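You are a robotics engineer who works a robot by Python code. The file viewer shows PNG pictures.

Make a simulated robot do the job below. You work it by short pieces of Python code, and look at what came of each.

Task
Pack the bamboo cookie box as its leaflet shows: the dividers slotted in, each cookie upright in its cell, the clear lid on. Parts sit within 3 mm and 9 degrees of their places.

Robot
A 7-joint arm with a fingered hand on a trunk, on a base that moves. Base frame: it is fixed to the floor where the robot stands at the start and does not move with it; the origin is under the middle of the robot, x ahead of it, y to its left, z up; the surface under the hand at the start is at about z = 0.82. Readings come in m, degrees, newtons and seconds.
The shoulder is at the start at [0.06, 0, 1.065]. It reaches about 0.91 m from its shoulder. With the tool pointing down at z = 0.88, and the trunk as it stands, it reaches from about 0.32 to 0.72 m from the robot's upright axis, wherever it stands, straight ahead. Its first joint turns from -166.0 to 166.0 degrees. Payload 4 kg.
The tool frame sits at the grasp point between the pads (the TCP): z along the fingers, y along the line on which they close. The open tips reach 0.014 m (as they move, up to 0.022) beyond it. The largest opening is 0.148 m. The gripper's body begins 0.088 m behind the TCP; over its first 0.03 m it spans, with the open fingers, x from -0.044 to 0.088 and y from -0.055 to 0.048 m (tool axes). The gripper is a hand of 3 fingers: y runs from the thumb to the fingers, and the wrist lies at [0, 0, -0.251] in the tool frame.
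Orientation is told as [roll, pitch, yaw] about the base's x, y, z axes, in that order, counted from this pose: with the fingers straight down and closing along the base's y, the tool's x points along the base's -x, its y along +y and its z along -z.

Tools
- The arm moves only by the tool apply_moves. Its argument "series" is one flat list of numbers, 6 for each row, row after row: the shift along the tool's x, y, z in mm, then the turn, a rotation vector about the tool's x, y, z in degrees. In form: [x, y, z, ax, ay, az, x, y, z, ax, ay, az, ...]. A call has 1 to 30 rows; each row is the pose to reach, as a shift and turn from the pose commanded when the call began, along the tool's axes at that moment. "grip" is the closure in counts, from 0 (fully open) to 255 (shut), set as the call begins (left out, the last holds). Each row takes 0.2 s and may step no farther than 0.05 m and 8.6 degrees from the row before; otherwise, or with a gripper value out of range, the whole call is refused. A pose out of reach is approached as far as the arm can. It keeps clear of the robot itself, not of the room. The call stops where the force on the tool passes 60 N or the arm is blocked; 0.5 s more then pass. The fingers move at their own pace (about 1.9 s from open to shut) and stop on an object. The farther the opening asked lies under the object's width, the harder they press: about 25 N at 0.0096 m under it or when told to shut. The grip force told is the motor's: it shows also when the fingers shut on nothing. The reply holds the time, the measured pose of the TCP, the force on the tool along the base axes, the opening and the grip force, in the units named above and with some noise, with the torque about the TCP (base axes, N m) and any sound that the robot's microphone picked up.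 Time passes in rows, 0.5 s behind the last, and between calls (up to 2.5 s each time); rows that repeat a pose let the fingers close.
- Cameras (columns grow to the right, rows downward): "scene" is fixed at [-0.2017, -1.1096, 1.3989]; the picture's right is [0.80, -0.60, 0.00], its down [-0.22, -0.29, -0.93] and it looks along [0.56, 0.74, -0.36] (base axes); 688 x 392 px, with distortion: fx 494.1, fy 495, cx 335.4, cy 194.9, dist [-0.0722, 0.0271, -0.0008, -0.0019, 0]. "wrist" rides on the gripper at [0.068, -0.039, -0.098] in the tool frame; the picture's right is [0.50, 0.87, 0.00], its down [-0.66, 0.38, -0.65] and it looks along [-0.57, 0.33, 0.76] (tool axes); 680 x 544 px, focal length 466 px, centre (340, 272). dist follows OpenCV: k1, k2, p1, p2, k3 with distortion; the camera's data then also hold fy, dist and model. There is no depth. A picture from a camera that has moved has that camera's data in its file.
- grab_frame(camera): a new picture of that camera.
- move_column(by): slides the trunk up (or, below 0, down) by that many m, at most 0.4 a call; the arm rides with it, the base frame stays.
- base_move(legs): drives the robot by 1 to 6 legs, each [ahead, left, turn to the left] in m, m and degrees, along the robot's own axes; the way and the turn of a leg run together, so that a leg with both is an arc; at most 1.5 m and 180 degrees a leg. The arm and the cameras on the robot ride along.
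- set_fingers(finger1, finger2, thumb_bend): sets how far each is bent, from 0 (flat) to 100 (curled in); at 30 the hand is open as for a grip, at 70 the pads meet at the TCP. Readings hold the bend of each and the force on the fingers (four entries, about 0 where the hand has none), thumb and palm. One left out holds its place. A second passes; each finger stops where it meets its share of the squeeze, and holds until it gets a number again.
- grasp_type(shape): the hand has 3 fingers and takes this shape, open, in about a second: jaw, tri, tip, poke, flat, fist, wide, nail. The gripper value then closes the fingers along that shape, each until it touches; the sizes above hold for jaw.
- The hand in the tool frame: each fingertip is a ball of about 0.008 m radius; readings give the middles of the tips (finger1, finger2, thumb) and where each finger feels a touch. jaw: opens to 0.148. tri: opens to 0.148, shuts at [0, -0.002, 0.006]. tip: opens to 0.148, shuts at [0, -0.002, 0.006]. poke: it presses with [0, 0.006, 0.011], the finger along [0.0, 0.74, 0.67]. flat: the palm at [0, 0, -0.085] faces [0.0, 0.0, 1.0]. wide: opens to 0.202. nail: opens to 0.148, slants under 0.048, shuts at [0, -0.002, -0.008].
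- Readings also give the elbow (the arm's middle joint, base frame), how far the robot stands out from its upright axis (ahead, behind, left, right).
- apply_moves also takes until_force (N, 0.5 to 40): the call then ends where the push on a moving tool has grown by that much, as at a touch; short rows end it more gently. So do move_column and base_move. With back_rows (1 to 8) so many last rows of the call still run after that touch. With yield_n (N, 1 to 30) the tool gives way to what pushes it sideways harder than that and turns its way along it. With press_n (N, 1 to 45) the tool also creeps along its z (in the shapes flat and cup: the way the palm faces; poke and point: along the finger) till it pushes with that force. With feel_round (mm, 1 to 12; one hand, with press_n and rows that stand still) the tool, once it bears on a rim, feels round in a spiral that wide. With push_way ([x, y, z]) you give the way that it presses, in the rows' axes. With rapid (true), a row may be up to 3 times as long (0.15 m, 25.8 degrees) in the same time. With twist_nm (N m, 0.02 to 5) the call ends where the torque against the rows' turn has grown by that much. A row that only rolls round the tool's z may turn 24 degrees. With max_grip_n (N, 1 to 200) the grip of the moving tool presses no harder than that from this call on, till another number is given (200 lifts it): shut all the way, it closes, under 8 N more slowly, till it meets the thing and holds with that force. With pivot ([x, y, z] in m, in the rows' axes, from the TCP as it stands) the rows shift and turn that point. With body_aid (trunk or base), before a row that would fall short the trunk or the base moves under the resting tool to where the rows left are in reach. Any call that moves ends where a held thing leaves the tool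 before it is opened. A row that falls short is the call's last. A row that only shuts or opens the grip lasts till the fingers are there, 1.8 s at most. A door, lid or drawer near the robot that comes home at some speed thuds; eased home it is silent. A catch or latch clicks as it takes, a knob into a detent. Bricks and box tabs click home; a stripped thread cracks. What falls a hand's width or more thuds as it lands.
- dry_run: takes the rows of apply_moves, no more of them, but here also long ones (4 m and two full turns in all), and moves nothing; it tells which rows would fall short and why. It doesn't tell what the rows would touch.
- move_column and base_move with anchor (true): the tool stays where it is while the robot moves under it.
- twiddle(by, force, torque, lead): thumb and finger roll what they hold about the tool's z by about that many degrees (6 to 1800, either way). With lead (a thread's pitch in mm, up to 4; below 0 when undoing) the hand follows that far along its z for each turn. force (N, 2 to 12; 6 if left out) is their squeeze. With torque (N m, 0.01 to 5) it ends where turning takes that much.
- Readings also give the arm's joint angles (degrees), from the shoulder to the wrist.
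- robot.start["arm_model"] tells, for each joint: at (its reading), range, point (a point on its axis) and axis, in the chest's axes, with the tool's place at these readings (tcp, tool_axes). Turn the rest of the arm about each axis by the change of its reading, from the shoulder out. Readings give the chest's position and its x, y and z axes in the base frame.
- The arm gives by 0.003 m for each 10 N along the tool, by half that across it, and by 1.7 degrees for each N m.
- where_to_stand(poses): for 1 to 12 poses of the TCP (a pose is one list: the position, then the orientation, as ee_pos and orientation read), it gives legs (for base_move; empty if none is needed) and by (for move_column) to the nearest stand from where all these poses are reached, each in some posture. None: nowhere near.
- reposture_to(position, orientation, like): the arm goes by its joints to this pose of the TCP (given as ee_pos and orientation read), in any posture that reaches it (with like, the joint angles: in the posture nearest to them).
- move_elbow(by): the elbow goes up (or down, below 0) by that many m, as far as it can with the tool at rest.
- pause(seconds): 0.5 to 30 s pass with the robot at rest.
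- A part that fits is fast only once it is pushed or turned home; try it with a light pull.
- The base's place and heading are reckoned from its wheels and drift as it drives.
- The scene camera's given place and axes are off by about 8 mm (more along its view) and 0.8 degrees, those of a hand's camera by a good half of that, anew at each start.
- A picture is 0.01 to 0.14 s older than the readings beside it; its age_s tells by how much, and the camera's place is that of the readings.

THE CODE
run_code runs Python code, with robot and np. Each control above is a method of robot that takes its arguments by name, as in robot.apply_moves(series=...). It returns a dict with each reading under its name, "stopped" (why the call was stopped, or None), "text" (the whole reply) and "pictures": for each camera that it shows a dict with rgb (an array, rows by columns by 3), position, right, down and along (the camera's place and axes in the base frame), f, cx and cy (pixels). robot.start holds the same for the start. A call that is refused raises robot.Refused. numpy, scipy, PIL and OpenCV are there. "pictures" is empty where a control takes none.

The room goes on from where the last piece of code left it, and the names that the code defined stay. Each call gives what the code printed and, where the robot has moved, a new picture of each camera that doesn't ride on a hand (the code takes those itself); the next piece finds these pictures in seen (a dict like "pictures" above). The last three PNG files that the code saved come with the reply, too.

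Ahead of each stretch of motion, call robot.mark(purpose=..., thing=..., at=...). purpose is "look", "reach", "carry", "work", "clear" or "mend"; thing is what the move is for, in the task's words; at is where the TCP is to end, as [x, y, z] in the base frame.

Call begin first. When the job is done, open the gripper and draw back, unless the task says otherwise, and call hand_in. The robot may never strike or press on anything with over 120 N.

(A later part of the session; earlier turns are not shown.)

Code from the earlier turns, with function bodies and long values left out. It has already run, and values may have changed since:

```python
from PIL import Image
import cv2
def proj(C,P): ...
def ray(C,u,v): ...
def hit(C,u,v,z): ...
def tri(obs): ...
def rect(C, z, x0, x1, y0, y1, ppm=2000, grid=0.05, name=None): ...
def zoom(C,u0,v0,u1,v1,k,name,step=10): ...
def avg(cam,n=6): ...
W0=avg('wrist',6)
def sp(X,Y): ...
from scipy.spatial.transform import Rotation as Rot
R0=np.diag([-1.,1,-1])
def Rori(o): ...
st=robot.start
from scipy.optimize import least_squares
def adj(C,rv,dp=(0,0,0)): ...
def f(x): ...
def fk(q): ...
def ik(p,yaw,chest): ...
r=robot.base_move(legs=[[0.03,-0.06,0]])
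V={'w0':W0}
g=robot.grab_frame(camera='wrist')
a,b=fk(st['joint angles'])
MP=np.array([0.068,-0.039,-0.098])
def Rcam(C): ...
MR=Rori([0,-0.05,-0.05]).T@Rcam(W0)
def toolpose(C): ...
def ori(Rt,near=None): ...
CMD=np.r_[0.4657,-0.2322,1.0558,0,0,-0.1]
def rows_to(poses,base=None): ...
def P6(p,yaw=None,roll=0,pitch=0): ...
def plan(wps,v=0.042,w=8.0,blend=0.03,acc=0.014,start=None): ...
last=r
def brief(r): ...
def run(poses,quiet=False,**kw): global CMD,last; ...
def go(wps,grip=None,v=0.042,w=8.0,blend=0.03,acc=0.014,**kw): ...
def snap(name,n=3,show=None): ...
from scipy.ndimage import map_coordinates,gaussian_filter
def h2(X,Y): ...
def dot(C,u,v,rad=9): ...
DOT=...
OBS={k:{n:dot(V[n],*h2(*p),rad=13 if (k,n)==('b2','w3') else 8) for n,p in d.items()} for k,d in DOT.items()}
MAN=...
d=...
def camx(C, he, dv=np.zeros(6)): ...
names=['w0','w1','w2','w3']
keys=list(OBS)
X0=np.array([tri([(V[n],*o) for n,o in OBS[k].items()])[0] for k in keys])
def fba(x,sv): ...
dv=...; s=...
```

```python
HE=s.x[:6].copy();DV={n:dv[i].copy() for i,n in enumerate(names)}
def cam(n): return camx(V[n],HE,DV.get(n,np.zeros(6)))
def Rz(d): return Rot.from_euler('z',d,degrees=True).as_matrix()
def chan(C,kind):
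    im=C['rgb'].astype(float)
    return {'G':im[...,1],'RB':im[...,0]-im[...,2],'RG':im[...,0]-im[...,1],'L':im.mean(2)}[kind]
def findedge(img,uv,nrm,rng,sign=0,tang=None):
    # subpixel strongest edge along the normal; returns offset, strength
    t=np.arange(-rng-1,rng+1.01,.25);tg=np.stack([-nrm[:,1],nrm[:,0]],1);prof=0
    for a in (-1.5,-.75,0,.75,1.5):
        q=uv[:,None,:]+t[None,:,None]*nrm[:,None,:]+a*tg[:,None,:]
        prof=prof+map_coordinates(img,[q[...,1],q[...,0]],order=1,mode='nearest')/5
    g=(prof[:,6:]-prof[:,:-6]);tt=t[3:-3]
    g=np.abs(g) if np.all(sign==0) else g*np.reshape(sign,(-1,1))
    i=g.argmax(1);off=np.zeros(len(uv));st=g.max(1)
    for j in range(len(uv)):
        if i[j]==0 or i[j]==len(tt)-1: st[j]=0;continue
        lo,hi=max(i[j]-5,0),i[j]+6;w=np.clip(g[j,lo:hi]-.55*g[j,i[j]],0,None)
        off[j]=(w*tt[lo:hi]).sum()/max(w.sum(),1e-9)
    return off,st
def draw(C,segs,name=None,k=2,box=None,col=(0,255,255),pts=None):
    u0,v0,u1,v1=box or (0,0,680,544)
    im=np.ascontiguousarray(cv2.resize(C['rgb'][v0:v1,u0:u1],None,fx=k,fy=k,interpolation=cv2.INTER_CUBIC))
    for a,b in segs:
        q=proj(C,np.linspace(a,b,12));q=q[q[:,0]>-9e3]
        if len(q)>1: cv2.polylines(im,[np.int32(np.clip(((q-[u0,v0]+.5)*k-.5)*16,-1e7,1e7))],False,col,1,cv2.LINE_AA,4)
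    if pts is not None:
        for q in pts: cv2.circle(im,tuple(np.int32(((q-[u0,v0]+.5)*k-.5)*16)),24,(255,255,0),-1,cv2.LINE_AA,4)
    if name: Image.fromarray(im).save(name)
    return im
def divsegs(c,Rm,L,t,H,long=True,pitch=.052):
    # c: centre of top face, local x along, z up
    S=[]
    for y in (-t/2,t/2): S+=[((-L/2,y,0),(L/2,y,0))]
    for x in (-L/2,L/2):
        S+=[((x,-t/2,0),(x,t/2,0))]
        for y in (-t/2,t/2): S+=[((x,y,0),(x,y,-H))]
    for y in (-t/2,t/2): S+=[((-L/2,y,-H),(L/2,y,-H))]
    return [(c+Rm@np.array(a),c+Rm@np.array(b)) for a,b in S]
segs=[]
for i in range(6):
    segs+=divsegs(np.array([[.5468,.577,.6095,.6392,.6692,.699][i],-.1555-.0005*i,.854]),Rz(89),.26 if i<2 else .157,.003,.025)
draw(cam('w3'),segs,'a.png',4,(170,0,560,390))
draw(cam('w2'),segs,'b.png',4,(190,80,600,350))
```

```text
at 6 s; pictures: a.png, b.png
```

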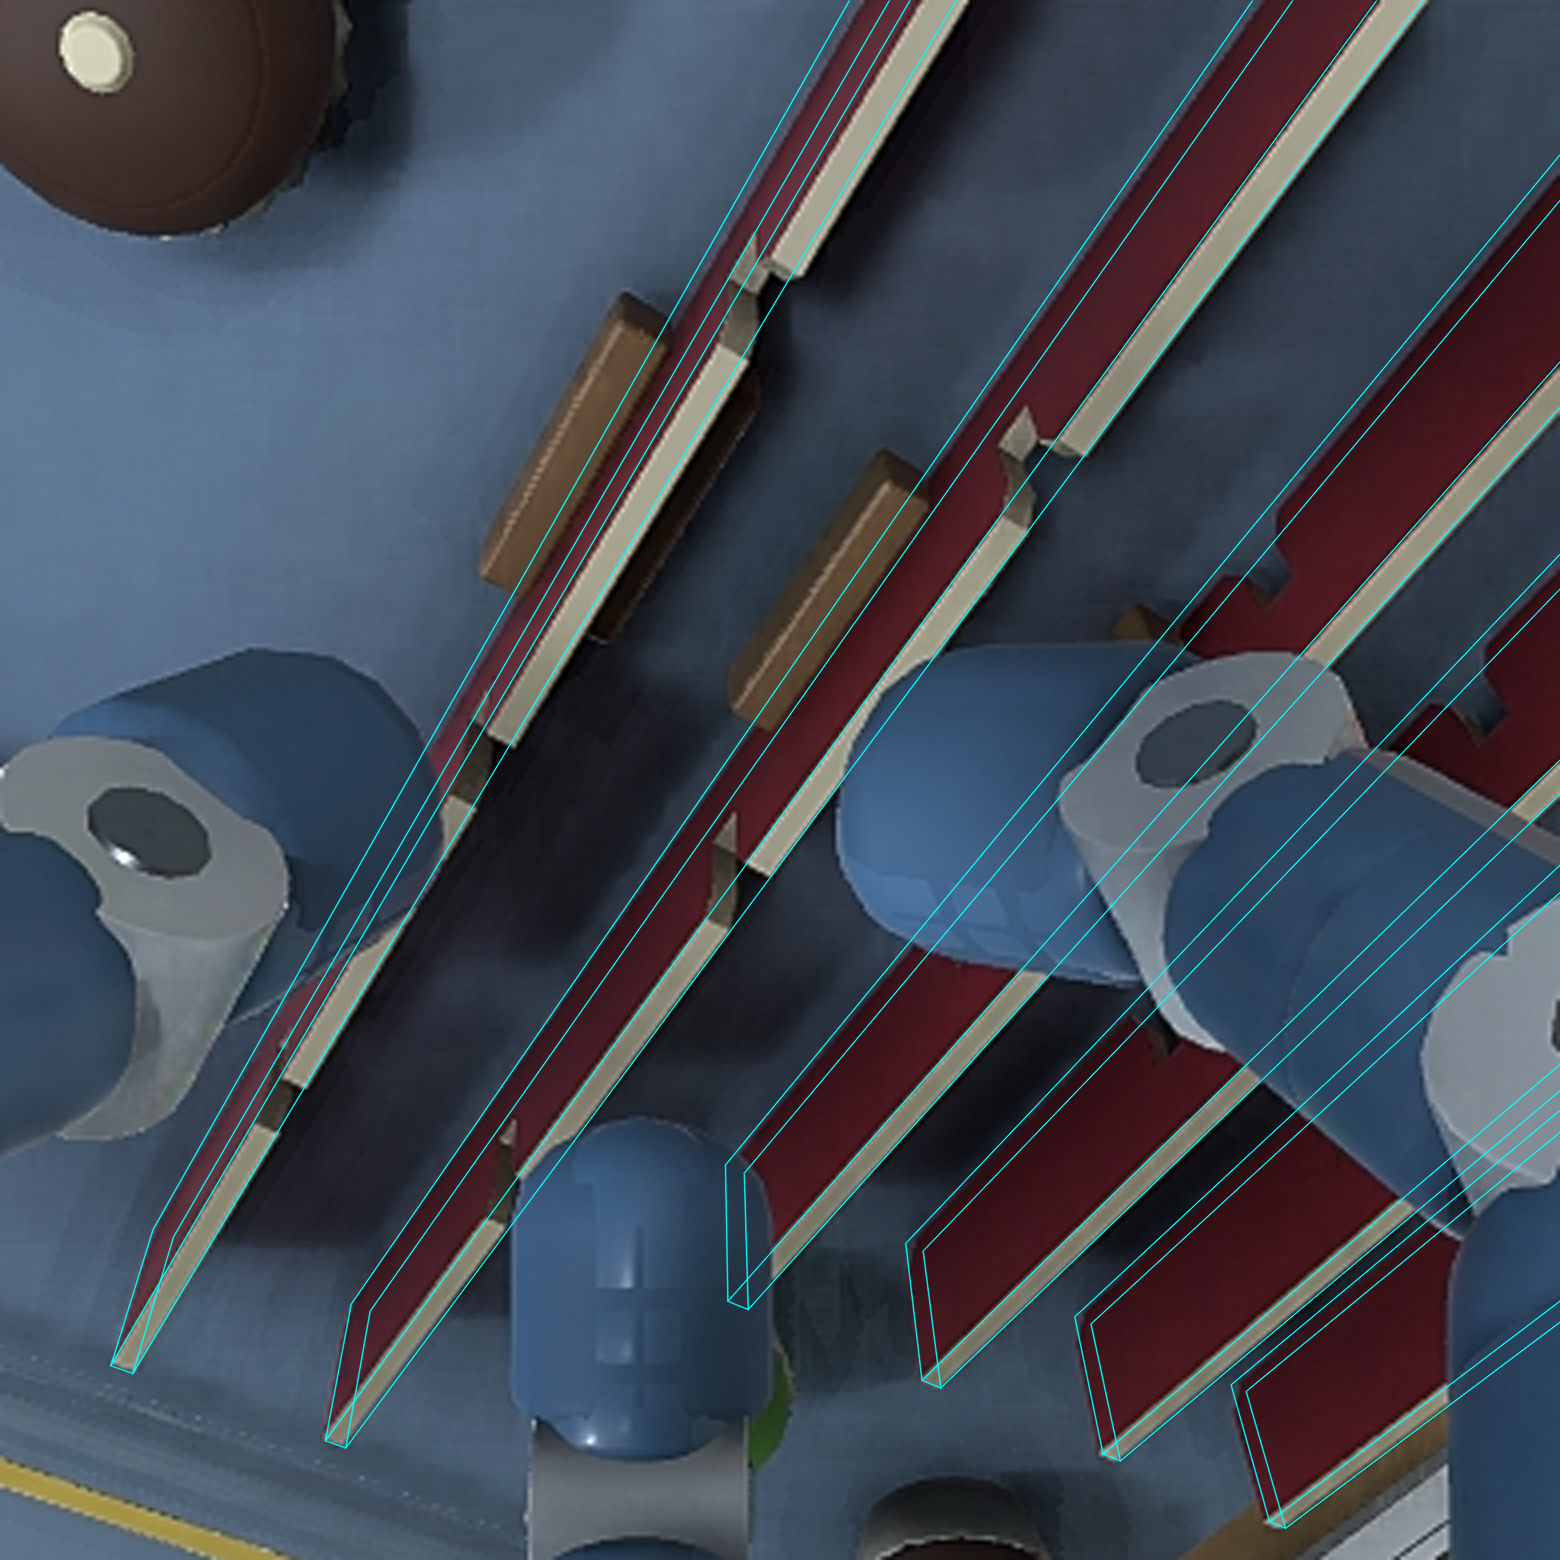

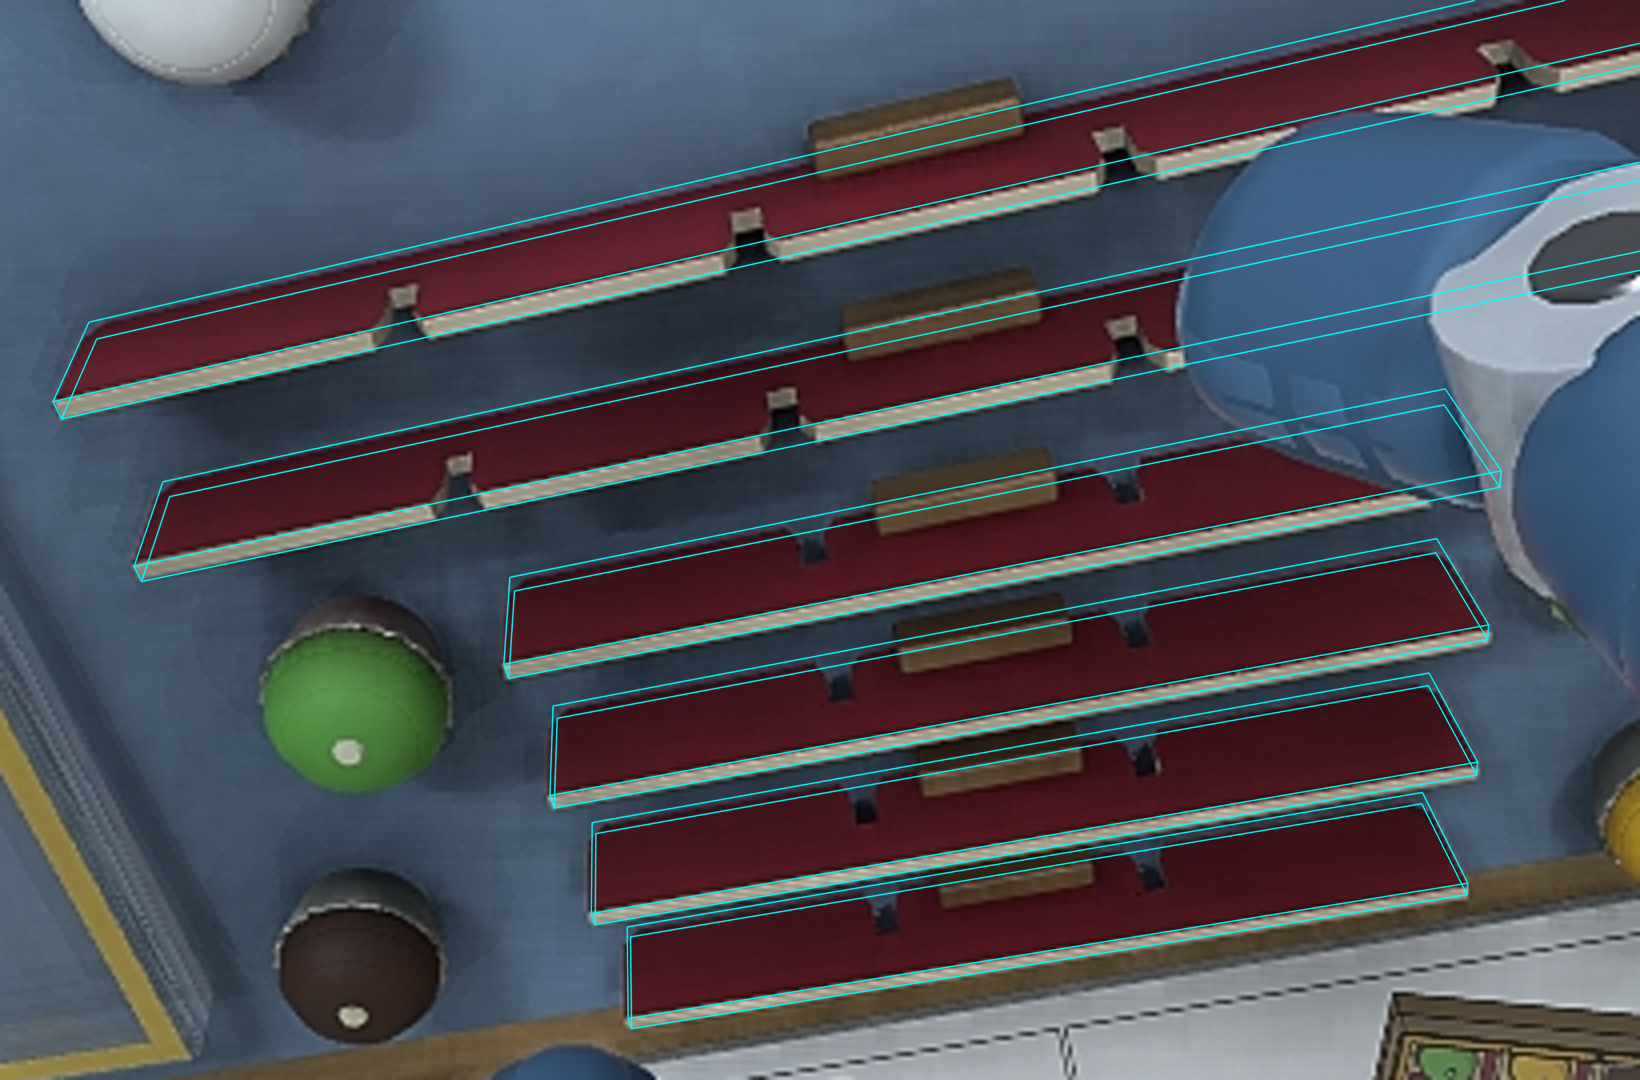

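```python
def col(C,q):
    im=C['rgb'];return np.stack([map_coordinates(im[...,i].astype(float),[q[:,1],q[:,0]],order=1,mode='nearest') for i in range(3)],1)
isred=lambda c:(c[:,0]>c[:,1]*1.45)&(c[:,0]>c[:,2]*1.15)&(c[:,0]>35)&(c[:,2]>c[:,1]*.92)
iscream=lambda c:(c[:,1]>95)&(c[:,0]>c[:,2]*1.02)&(c[:,2]>c[:,0]*.62)&(c[:,1]>c[:,0]*.8)
def div_samples(long,side,sh,step=.004):
    # returns local pts, dirs, inward vectors, type ; sh=(Ll,Ls,t,H,pitch,notch top width)
    Ll,Ls,t,H,pit,nw=sh;L=Ll if long else Ls;L0=.26 if long else .157
    xs=np.arange(-L0/2+.004,L0/2-.003,step);nc=np.array([-1.5,-.5,.5,1.5] if long else [-.5,.5])
    free=np.abs(xs[:,None]-nc*.052).min(1)>.007
    out=[]
    for x in xs[free] if long else xs:
        out.append(((x,side*t/2,0),(1,0,0),(0,-side,0),0));out.append(((x,-side*t/2,0),(1,0,0),(0,side,0),1))
    for x in xs if long else xs[free]:
        if abs(x)>.019 and abs(x)<L0/2-.008: out.append(((x,side*t/2,-H),(1,0,0),(0,0,1),2))
    for e in (-1,1):
        for k in range(3):out.append(((e*L/2,0,0),(0,1,0),(-e,0,0),3))
        for z in (.005,.009,.013):out.append(((e*L/2,side*t/2,-z),(0,0,1),(-e,0,0),4))
    if long:
        for c in nc:
            for e in(-1,1):
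                for k in range(2):out.append(((c*pit+e*nw/2,0,0),(0,1,0),(e,0,0),5))
    a=list(zip(*out));return [np.array(x,float) for x in a[:3]]+[np.array(a[3])]
def measure_div(C,c,Rm,long,sh,rng=3):
    side=np.sign((Rm.T@(C['position']-c))[1]);p,d,inw,ty=div_samples(long,side,sh)
    Pw=c+p@Rm.T;uv=proj(C,Pw);tg=proj(C,Pw+d@Rm.T*1e-4)-uv;tg/=np.linalg.norm(tg,axis=1)[:,None]+1e-12
    n=np.stack([-tg[:,1],tg[:,0]],1);n*=np.sign(((proj(C,Pw+inw@Rm.T*1e-4)-uv)*n).sum(1))[:,None]
    o1,s1=findedge(chan(C,'G'),uv,n,rng,np.ones(len(uv)));o2,s2=findedge(chan(C,'RG'),uv,n,rng,np.ones(len(uv)))
    o3,s3=findedge(chan(C,'L'),uv,n,rng,-np.ones(len(uv)))
    cr=np.isin(ty,(0,1,3,5));off=np.where(cr,o1,o2);q=uv+n*off[:,None]
    ok=(q[:,0]>4)&(q[:,0]<675)&(q[:,1]>4)&(q[:,1]<539)
    ci=col(C,q+n*1.5);co=col(C,q-n*3);ci3=col(C,q+n*3)
    ok&=np.where(cr,(s1>18)&iscream(ci),(s2>7)&isred(ci3)&~isred(co))
    ok&=np.where(ty==0,isred(co),True)
    # end faces turned to the camera hide these edges' meaning
    loc=Rm.T@(C['position']-c)
    facing=(loc[0]-p[:,0])*(-inw[:,0])>0
    ok&=~((ty==3)&facing)
    return dict(side=side,idx=np.where(ok)[0],q=q[ok],n=n[ok],ty=ty[ok])
def res_div(C,c,Rm,long,sh,m):
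    p=div_samples(long,m['side'],sh)[0][m['idx']]
    return ((proj(C,c+p@Rm.T)-m['q'])*m['n']).sum(1)
SH=np.array([.26,.157,.003,.0235,.052,.009])
DP=np.array([[[.5468,.577,.6095,.6392,.6692,.699][i],-.1555-.0005*i,.854,89,0] for i in range(6)])
def Rdiv(p): return Rz(p[3])@Rot.from_euler('x',p[4],degrees=True).as_matrix()
dk=list(DOT);DX=np.array([tri([(cam(n),*o) for n,o in OBS[k].items()])[0] for k in dk])
for it in range(2):
    M={(n,i):measure_div(cam(n),DP[i,:3],Rdiv(DP[i]),i<2,SH,3 if it==0 else 2) for n in names for i in range(6)}
    def fj(x):
        he=x[:6];dv=x[6:30].reshape(-1,6);sh=x[30:36];dp=x[36:66].reshape(6,5);X=x[66:].reshape(-1,3)
        Cs={n:camx(V[n],he,dv[i]) for i,n in enumerate(names)};r=[]
        for (n,i),m in M.items():
            e=res_div(Cs[n],dp[i,:3],Rdiv(dp[i]),i<2,sh,m)/np.where(np.isin(m['ty'],(2,4)),1.2,.5)
            r.append(e/(1+(e/2)**2)**.25)
        for k,p in zip(dk,X):
            for n,o in OBS[k].items(): r.append((proj(Cs[n],p)[0]-o)/.25)
        r+=[he[:3]/np.radians(.3),he[3:]/.003,dp[:,4]/2]
        for i,n in enumerate(names): r+=[dv[i,:3]/np.radians(.06 if n!='w0' else .15),dv[i,3:]/(.0005 if n!='w0' else .002)]
        return np.concatenate(r)
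    x0=np.r_[HE,np.ravel([DV[n] for n in names]),SH,DP.ravel(),DX.ravel()]
    xs=np.full(len(x0),.001);xs[36:66]=np.tile([.001,.001,.001,.1,.5],6)
    s=least_squares(fj,x0,x_scale=xs,max_nfev=8);x=s.x
    HE=x[:6];DV={n:x[6+6*i:12+6*i] for i,n in enumerate(names)};SH=x[30:36];DP=x[36:66].reshape(6,5);DX=x[66:].reshape(-1,3)
    print(s.cost,len(s.fun))
print(np.degrees(HE[:3]).round(2),(HE[3:]*1000).round(2));print(SH.round(5));print(DP.round(4));print(dict(zip(dk,DX.round(4).tolist())))
for n in names:print(n,np.degrees(DV[n][:3]).round(2),(DV[n][3:]*1000).round(2))
# stand corners
a=lambda X,Y:(170+(X+.5)/4-.5,(Y+.5)/4-.5);b=lambda X,Y:(190+(X+.5)/4-.5,80+(Y+.5)/4-.5)
for A,B in [((668,346),(1024,128)),((520,594),(819,180)),((928,498),(1042,314)),((767,729),(848,361))]:
    print(tri([(cam('w3'),*a(*A)),(cam('w2'),*b(*B))]))
```

```text
78.27444824169395 2849
43.78442178634242 2853
[ 0.15 -0.   -0.21] [1.16 2.11 0.02]
[0.26215 0.15847 0.00309 0.02377 0.05185 0.00794]
[[ 0.5475 -0.1552  0.8525 88.7184 -0.37  ]
 [ 0.5773 -0.1559  0.8525 88.7123 -0.3785]
 [ 0.6101 -0.1567  0.8526 88.7184 -0.439 ]
 [ 0.6401 -0.1573  0.8524 88.7142 -0.3907]
 [ 0.67   -0.158   0.8524 88.7012 -0.4363]
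 [ 0.6997 -0.1586  0.8525 88.6905 -0.6514]]
{'b2': [0.4938, -0.1368, 0.8563], 'g1': [0.5186, -0.0617, 0.8559], 'g3': [0.6154, -0.2655, 0.8564], 'b3': [0.6789, -0.2873, 0.856], 'y3': [0.7008, -0.0358, 0.8563], 'g2': [0.6392, -0.0498, 0.8564], 'b1': [0.4601, -0.0414, 0.8559], 'y2': [0.4285, -0.1291, 0.8556]}
w0 [-0.09  0.05 -0.13] [0.37 0.5  0.16]
w1 [ 0.01  0.04 -0.02] [0.01 0.38 0.16]
w2 [-0.06  0.    0.04] [-0.41 -0.61 -0.4 ]
w3 [-0.   -0.04  0.  ] [0.38 0.2  0.23]
(array([ 0.54515729, -0.14039148,  0.83679816]), [array([-0.3, -0.6]), array([-0.2,  0.4])])
(array([ 0.54454681, -0.16970901,  0.83731125]), [array([0.5, 0.9]), array([ 0.2, -0.7])])
(array([ 0.57478857, -0.14083287,  0.8365363 ]), [array([-0.1, -0.1]), array([-0. ,  0.1])])
(array([ 0.57447946, -0.17067468,  0.83710296]), [array([0.4, 0.7]), array([ 0.1, -0.5])])
at 6 s; pictures: none, as the robot has not moved
```

```python
def ballsegs(C,c,rad):
    d=c-C['position'];D=np.linalg.norm(d);d/=D;a=np.cross(d,[0,0,1.]);a/=np.linalg.norm(a);b=np.cross(d,a)
    rr=rad*np.sqrt(1-(rad/D)**2);cc=c-d*rad**2/D
    t=np.linspace(0,2*np.pi,33);p=cc+rr*(np.outer(np.cos(t),a)+np.outer(np.sin(t),b));return list(zip(p[:-1],p[1:]))
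def toolcam(C,he=None):
    he=HE if he is None else he
    M=MR@Rot.from_rotvec(he[:3]).as_matrix()
    return dict(rgb=C['rgb'],position=MP+he[3:6],right=M[:,0],down=M[:,1],along=M[:,2],f=C['f'],cx=C['cx'],cy=C['cy'])
for n,f_,w in [('w3','a.png',.0313),('w2','b.png',.0898)]:
    Ct=toolcam(V[n]);rr=w/2+.008;sg=[]
    for a in (30,150,270):
        sg+=ballsegs(Ct,np.array([rr*np.cos(np.radians(a)),rr*np.sin(np.radians(a)),.0057]),.008)
    draw(Ct,sg,f_,4,(130,100,560,430))
    print(V[n]['r']['fingertips'])
print(MR)
```

```text
[[0.0218, 0.0112, 0.0058], [-0.021, 0.0105, 0.0056], [-0.0005, -0.0247, 0.0055]]
[[0.0461, 0.0271, 0.0056], [-0.0453, 0.0271, 0.0063], [-0.0001, -0.0531, 0.0057]]
[[ 0.50163484 -0.65453746 -0.56563522]
 [ 0.86507856  0.37860094  0.32909027]
 [-0.00125189 -0.65440205  0.75614575]]
at 6 s; pictures: a.png, b.png
```

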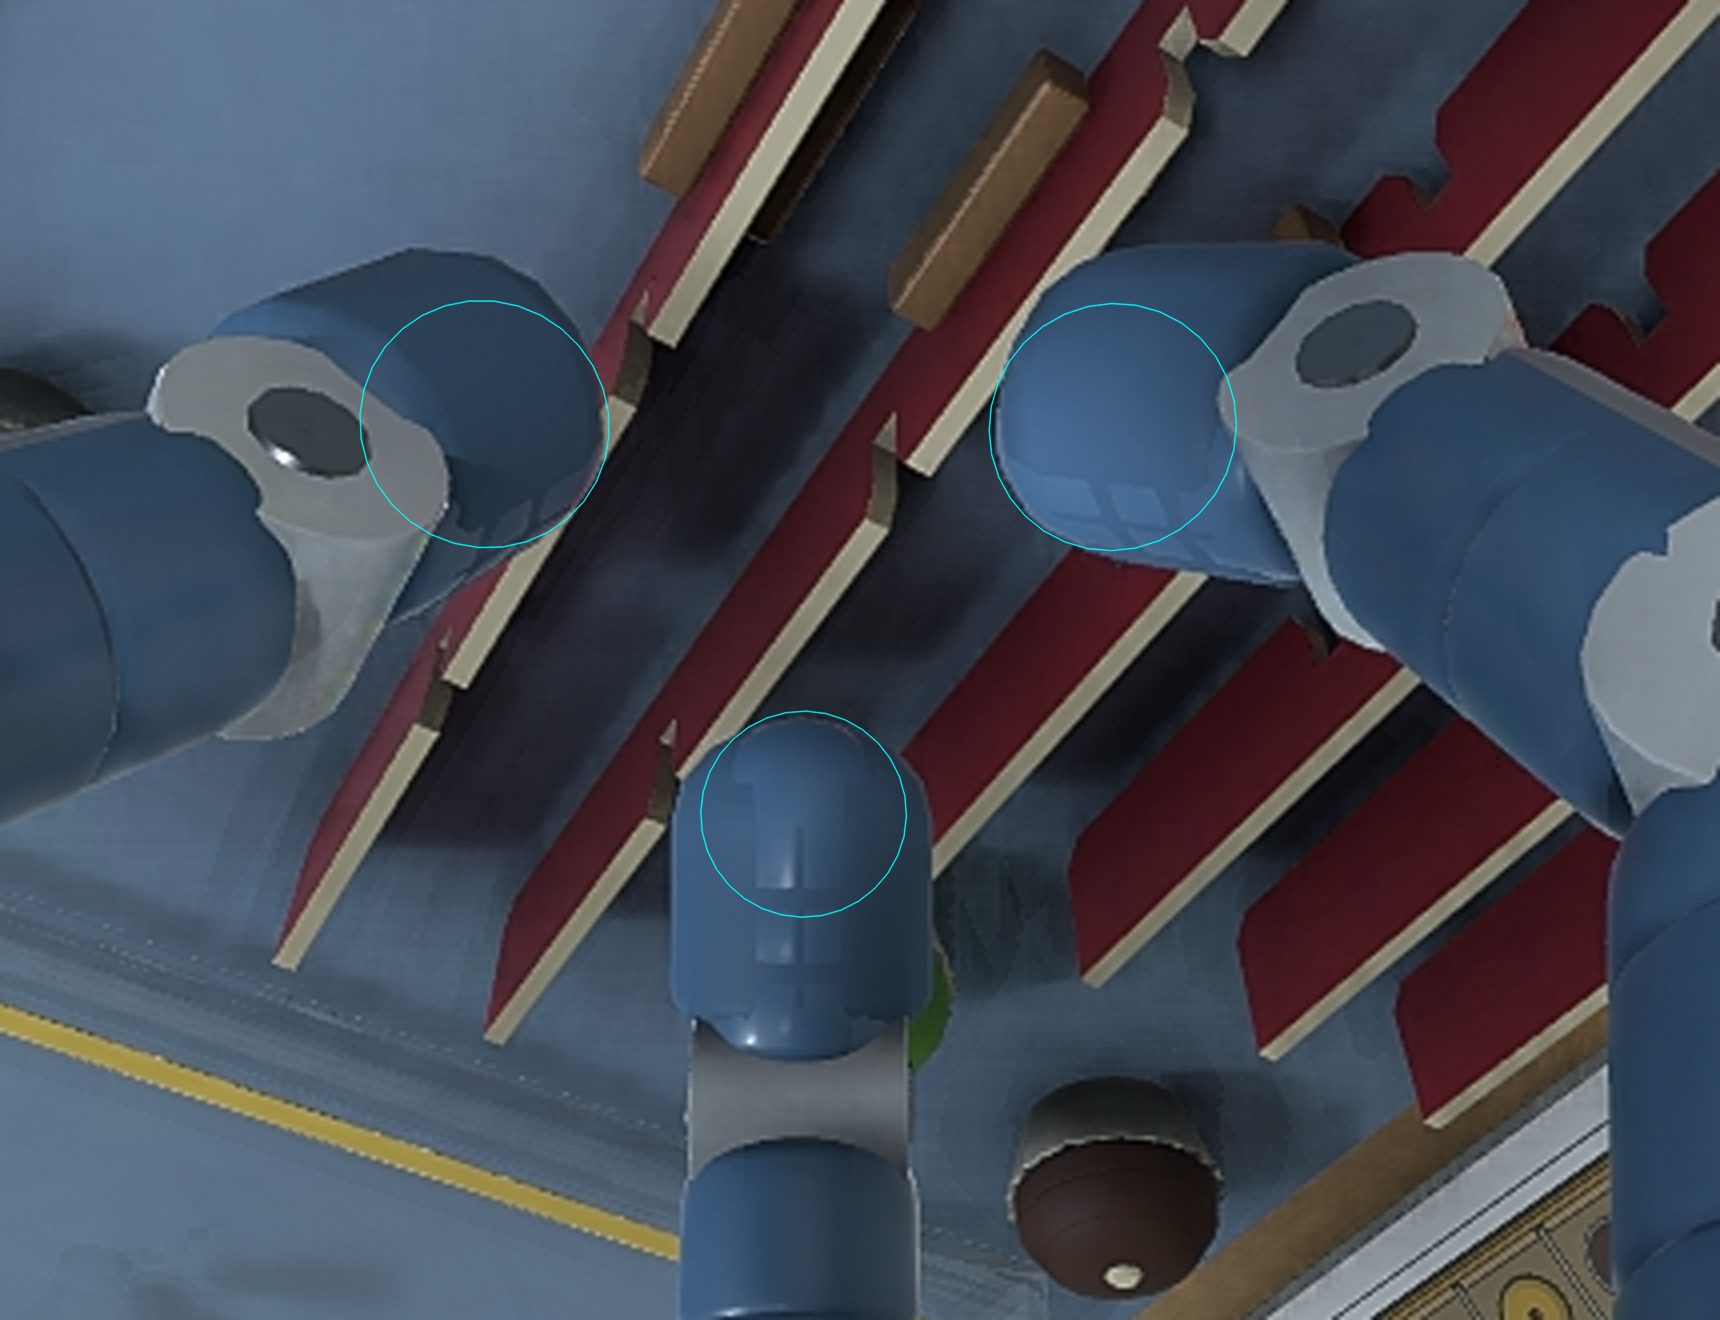

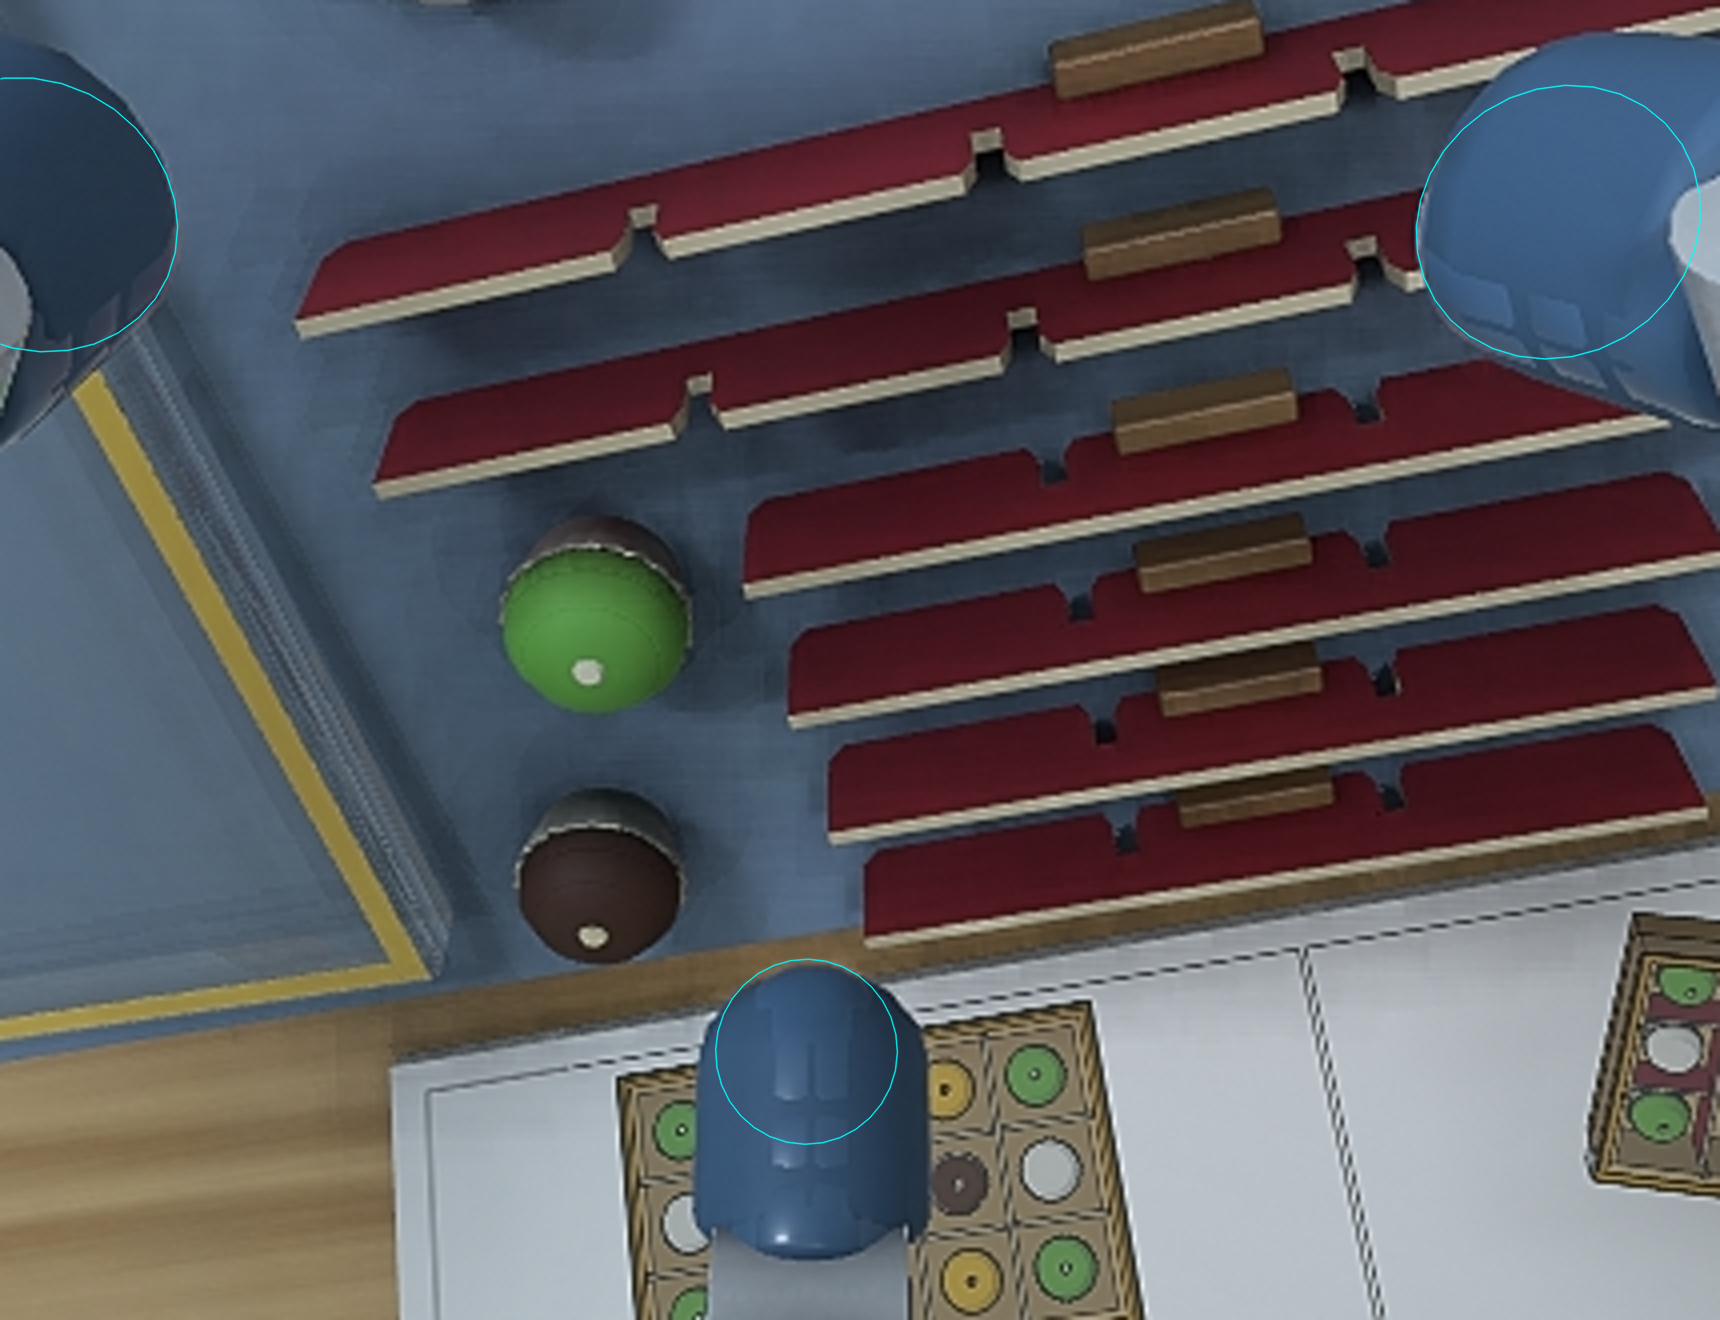

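```python
CMD[:3]+=[-.0001,.0009,.0004];CMD[3]=-0.1;CMD[5]+=0.05
def grasp_pose(i,dz=-.0005):
    yaw=DP[i,3]-180;ty=Rori([0,0,yaw])[:,1]
    return P6(DP[i,:3]+ty*.003+[0,0,dz],yaw)
G=grasp_pose(0);print(G)
go([G+[0,0,.03,0,0,0],G],v=.02,acc=.008,blend=.015)
C=snap('g1',show='a.png')
def fit_div(C,c,Rm,long,free='xyzabc',prior=(.003,.003,.0015,1.5,1.5,1.5),its=(5,2.5,2),verbose=True):
    pr=np.array(prior,float);pr[3:]=np.radians(pr[3:]);x=np.zeros(6)
    f=lambda x:(c+Rm@x[:3],Rm@Rot.from_rotvec(x[3:]).as_matrix())
    for rng in its:
        m=measure_div(C,*f(x),long,SH,rng)
        def g(x):
            e=res_div(C,*f(x),long,SH,m)/np.where(np.isin(m['ty'],(2,4)),1.2,.5);return np.r_[e/(1+(e/2)**2)**.25,x/pr]
        s=least_squares(g,x,x_scale=pr);x=s.x
    sd=np.sqrt(np.diag(np.linalg.inv(s.jac.T@s.jac)))
    if verbose: print('n',np.bincount(m['ty'],minlength=6),'rms',np.sqrt(np.mean(res_div(C,*f(x),long,SH,m)**2)).round(2),'d',(x[:3]*1000).round(2),np.degrees(x[3:]).round(2),'sd',(sd[:3]*1000).round(2),np.degrees(sd[3:]).round(2))
    return (*f(x),m)
Cc=cam('g1');c,Rm,m=fit_div(Cc,DP[0,:3],Rdiv(DP[0]),True)
p,Rt=toolpose(C);print('in tool',(Rt.T@(c-p)*1000).round(2),Rot.from_matrix(Rt.T@Rm@np.diag([1,-1,-1])).as_rotvec(degrees=True).round(2))
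draw(Cc,divsegs(c,Rm,SH[0],SH[2],SH[3]),'a.png',2,pts=m['q'])
```

```text
[  0.55047716  -0.155313     0.85202397   0.           0.         -91.2815889 ]
t 7.4 stop None ee [0.5491, -0.1554, 0.8516] [0.0, -0.1, -91.3] F [-0.5, -0.2, -1.1] M [0.01, -0.01, 0.01] w 0.0313 ff 0.0 [0.0, 0.0, 0.1, 0.1, 0.0, 0.1] {}
g1 tool [ 0.5496 -0.1551  0.8508] [ -0.28  -0.14 -91.29] cmd [  0.5505  -0.1553   0.852    0.       0.     -91.2816]
n [38 40 35  3  3 12] rms 0.14 d [ 0.17 -0.03 -0.96] [0.27 0.   0.01] sd [0.19 0.11 0.31] [0.18 0.13 0.05]
in tool [-0.04 -2.07 -0.78] [-0.38  0.14 -0.02]
at 7 s; pictures: scene, a.png
```

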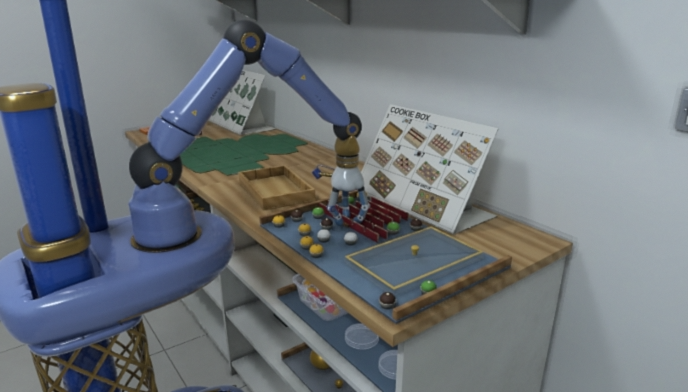

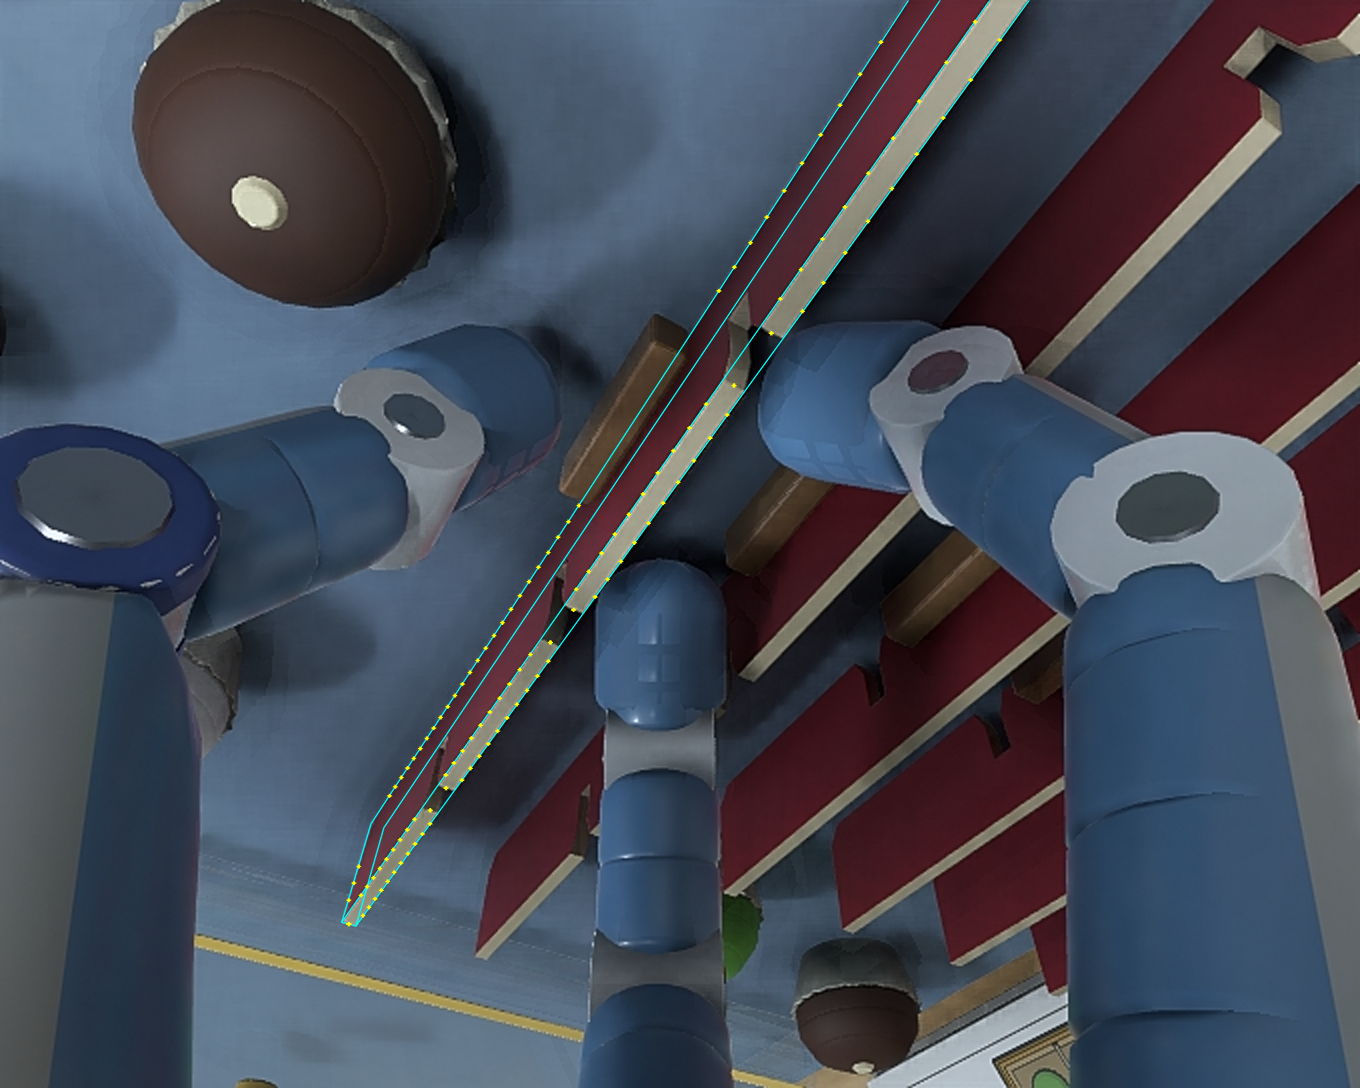

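```python
def shift(d,tool=True):
    q=CMD.copy();q[:3]+=Rori(CMD[3:])@np.array(d) if tool else np.array(d);return q
q=shift([0,.0009,0])
run([q,q,q],grip=255);print(last['fingertips'],last['bend'])
def held(name,long,c0=None,R0_=None,show=None,**kw):
    Ct=toolcam(V[name])
    c0=np.array([0,-.003,-.0007]) if c0 is None else c0;R0_=np.diag([1.,-1,-1]) if R0_ is None else R0_
    c,Rm,m=fit_div(Ct,c0,R0_,long,**kw)
    print('held in tool',(c*1000).round(2),Rot.from_matrix(Rm@np.diag([1,-1,-1])).as_rotvec(degrees=True).round(2))
    if show: draw(Ct,divsegs(c,Rm,SH[0 if long else 1],SH[2],SH[3]),show,2,pts=m['q'])
    return c,Rm
snap('g2');hc,hR=held('g2',True,show='a.png',its=(9,4,2))
```

```text
t 9.4 stop None ee [0.5511, -0.1555, 0.852] [0.2, 0.0, -91.2] F [1.0, 2.6, 1.7] M [0.04, -0.1, -0.05] w 0.0085 ff 25.0 [23.6, 22.1, 0.0, 0.0, 21.2, 0.1] {'touch': [[0.0146, 0.0039, 0.0166], [-0.0157, 0.004, 0.0151], [-0.0009, -0.0112, 0.0141]]}
[[0.0141, 0.0066, 0.0068], [-0.0142, 0.0078, 0.0066], [-0.0002, -0.011, 0.0062]] [65.0, 65.0, 69.0]
g2 tool [ 0.551  -0.155   0.8515] [  0.07  -0.   -91.45] cmd [  0.5514  -0.1553   0.852    0.       0.     -91.2816]
n [39 40 28  3  3 12] rms 0.16 d [-0.47 -1.12  0.21] [ 5.81 -0.1   0.03] sd [0.2  0.12 0.32] [0.2  0.12 0.05]
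held in tool [-0.47 -1.88 -0.91] [ 5.81  0.1  -0.03]
at 9 s; pictures: scene, a.png
```

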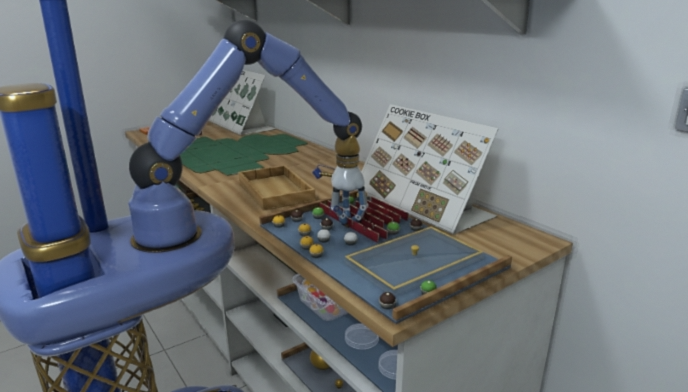

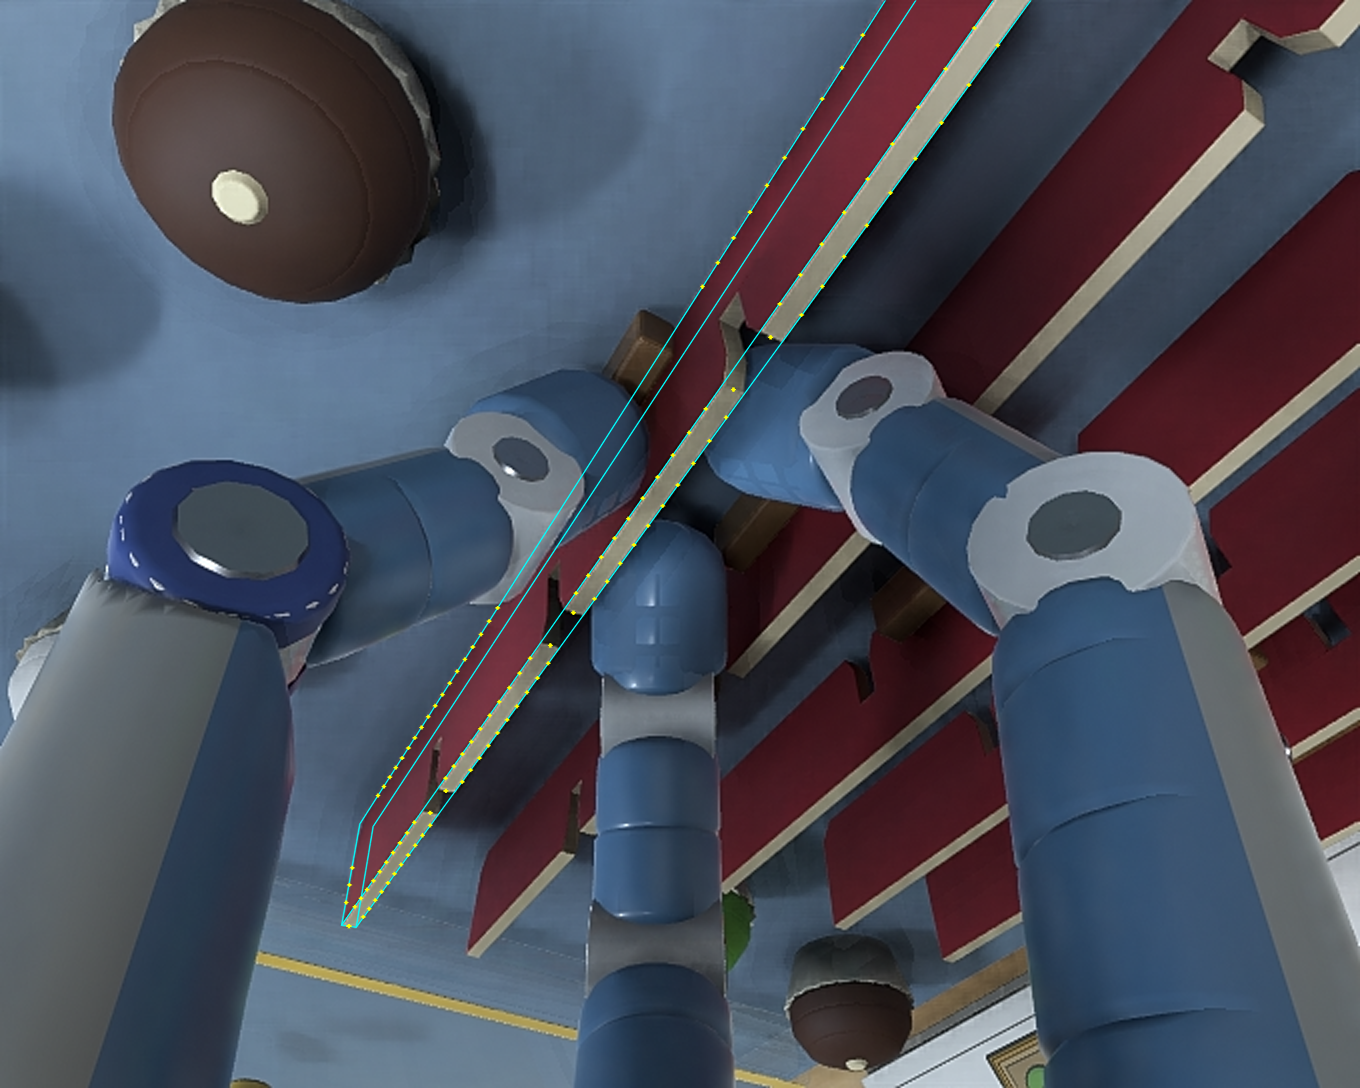

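```python
robot.mark(purpose='carry',thing='first long divider',at=[0.57,0.18,0.86])
go([shift([0,0,.035],False)],v=.02,acc=.006)
snap('g3');hc,hR=held('g3',True,hc,hR,show='a.png',its=(12,5,2),prior=(.003,.003,.002,8,2,2))
print(last['fingertips'],last['bend'])
```

```text
t 10.7 stop None ee [0.5516, -0.155, 0.888] [0.1, -0.1, -91.2] F [-0.4, -0.4, -0.3] M [0.01, 0.01, 0.01] w 0.0071 ff 25.1 [0.0, 0.1, 0.0, 0.0, 22.5, 0.0] {'touch': [None, None, [0.0009, -0.0027, 0.0048]]}
g3 tool [ 0.5515 -0.1563  0.8861] [  0.04  -0.01 -91.21] cmd [  0.5514  -0.1553   0.887    0.       0.     -91.2816]
n [33 30 29  3  3 10] rms 0.26 d [-0.26 -0.33  0.19] [-6.03  0.33 -0.32] sd [0.22 0.18 0.36] [0.2  0.15 0.06]
held in tool [-0.73 -1.53 -1.06] [-0.22 -0.24  0.28]
[[0.0057, 0.0042, 0.0034], [-0.0049, 0.005, 0.0019], [0.0005, -0.0078, 0.0042]] [71.0, 71.0, 69.0]
at 11 s; pictures: scene, a.png
```

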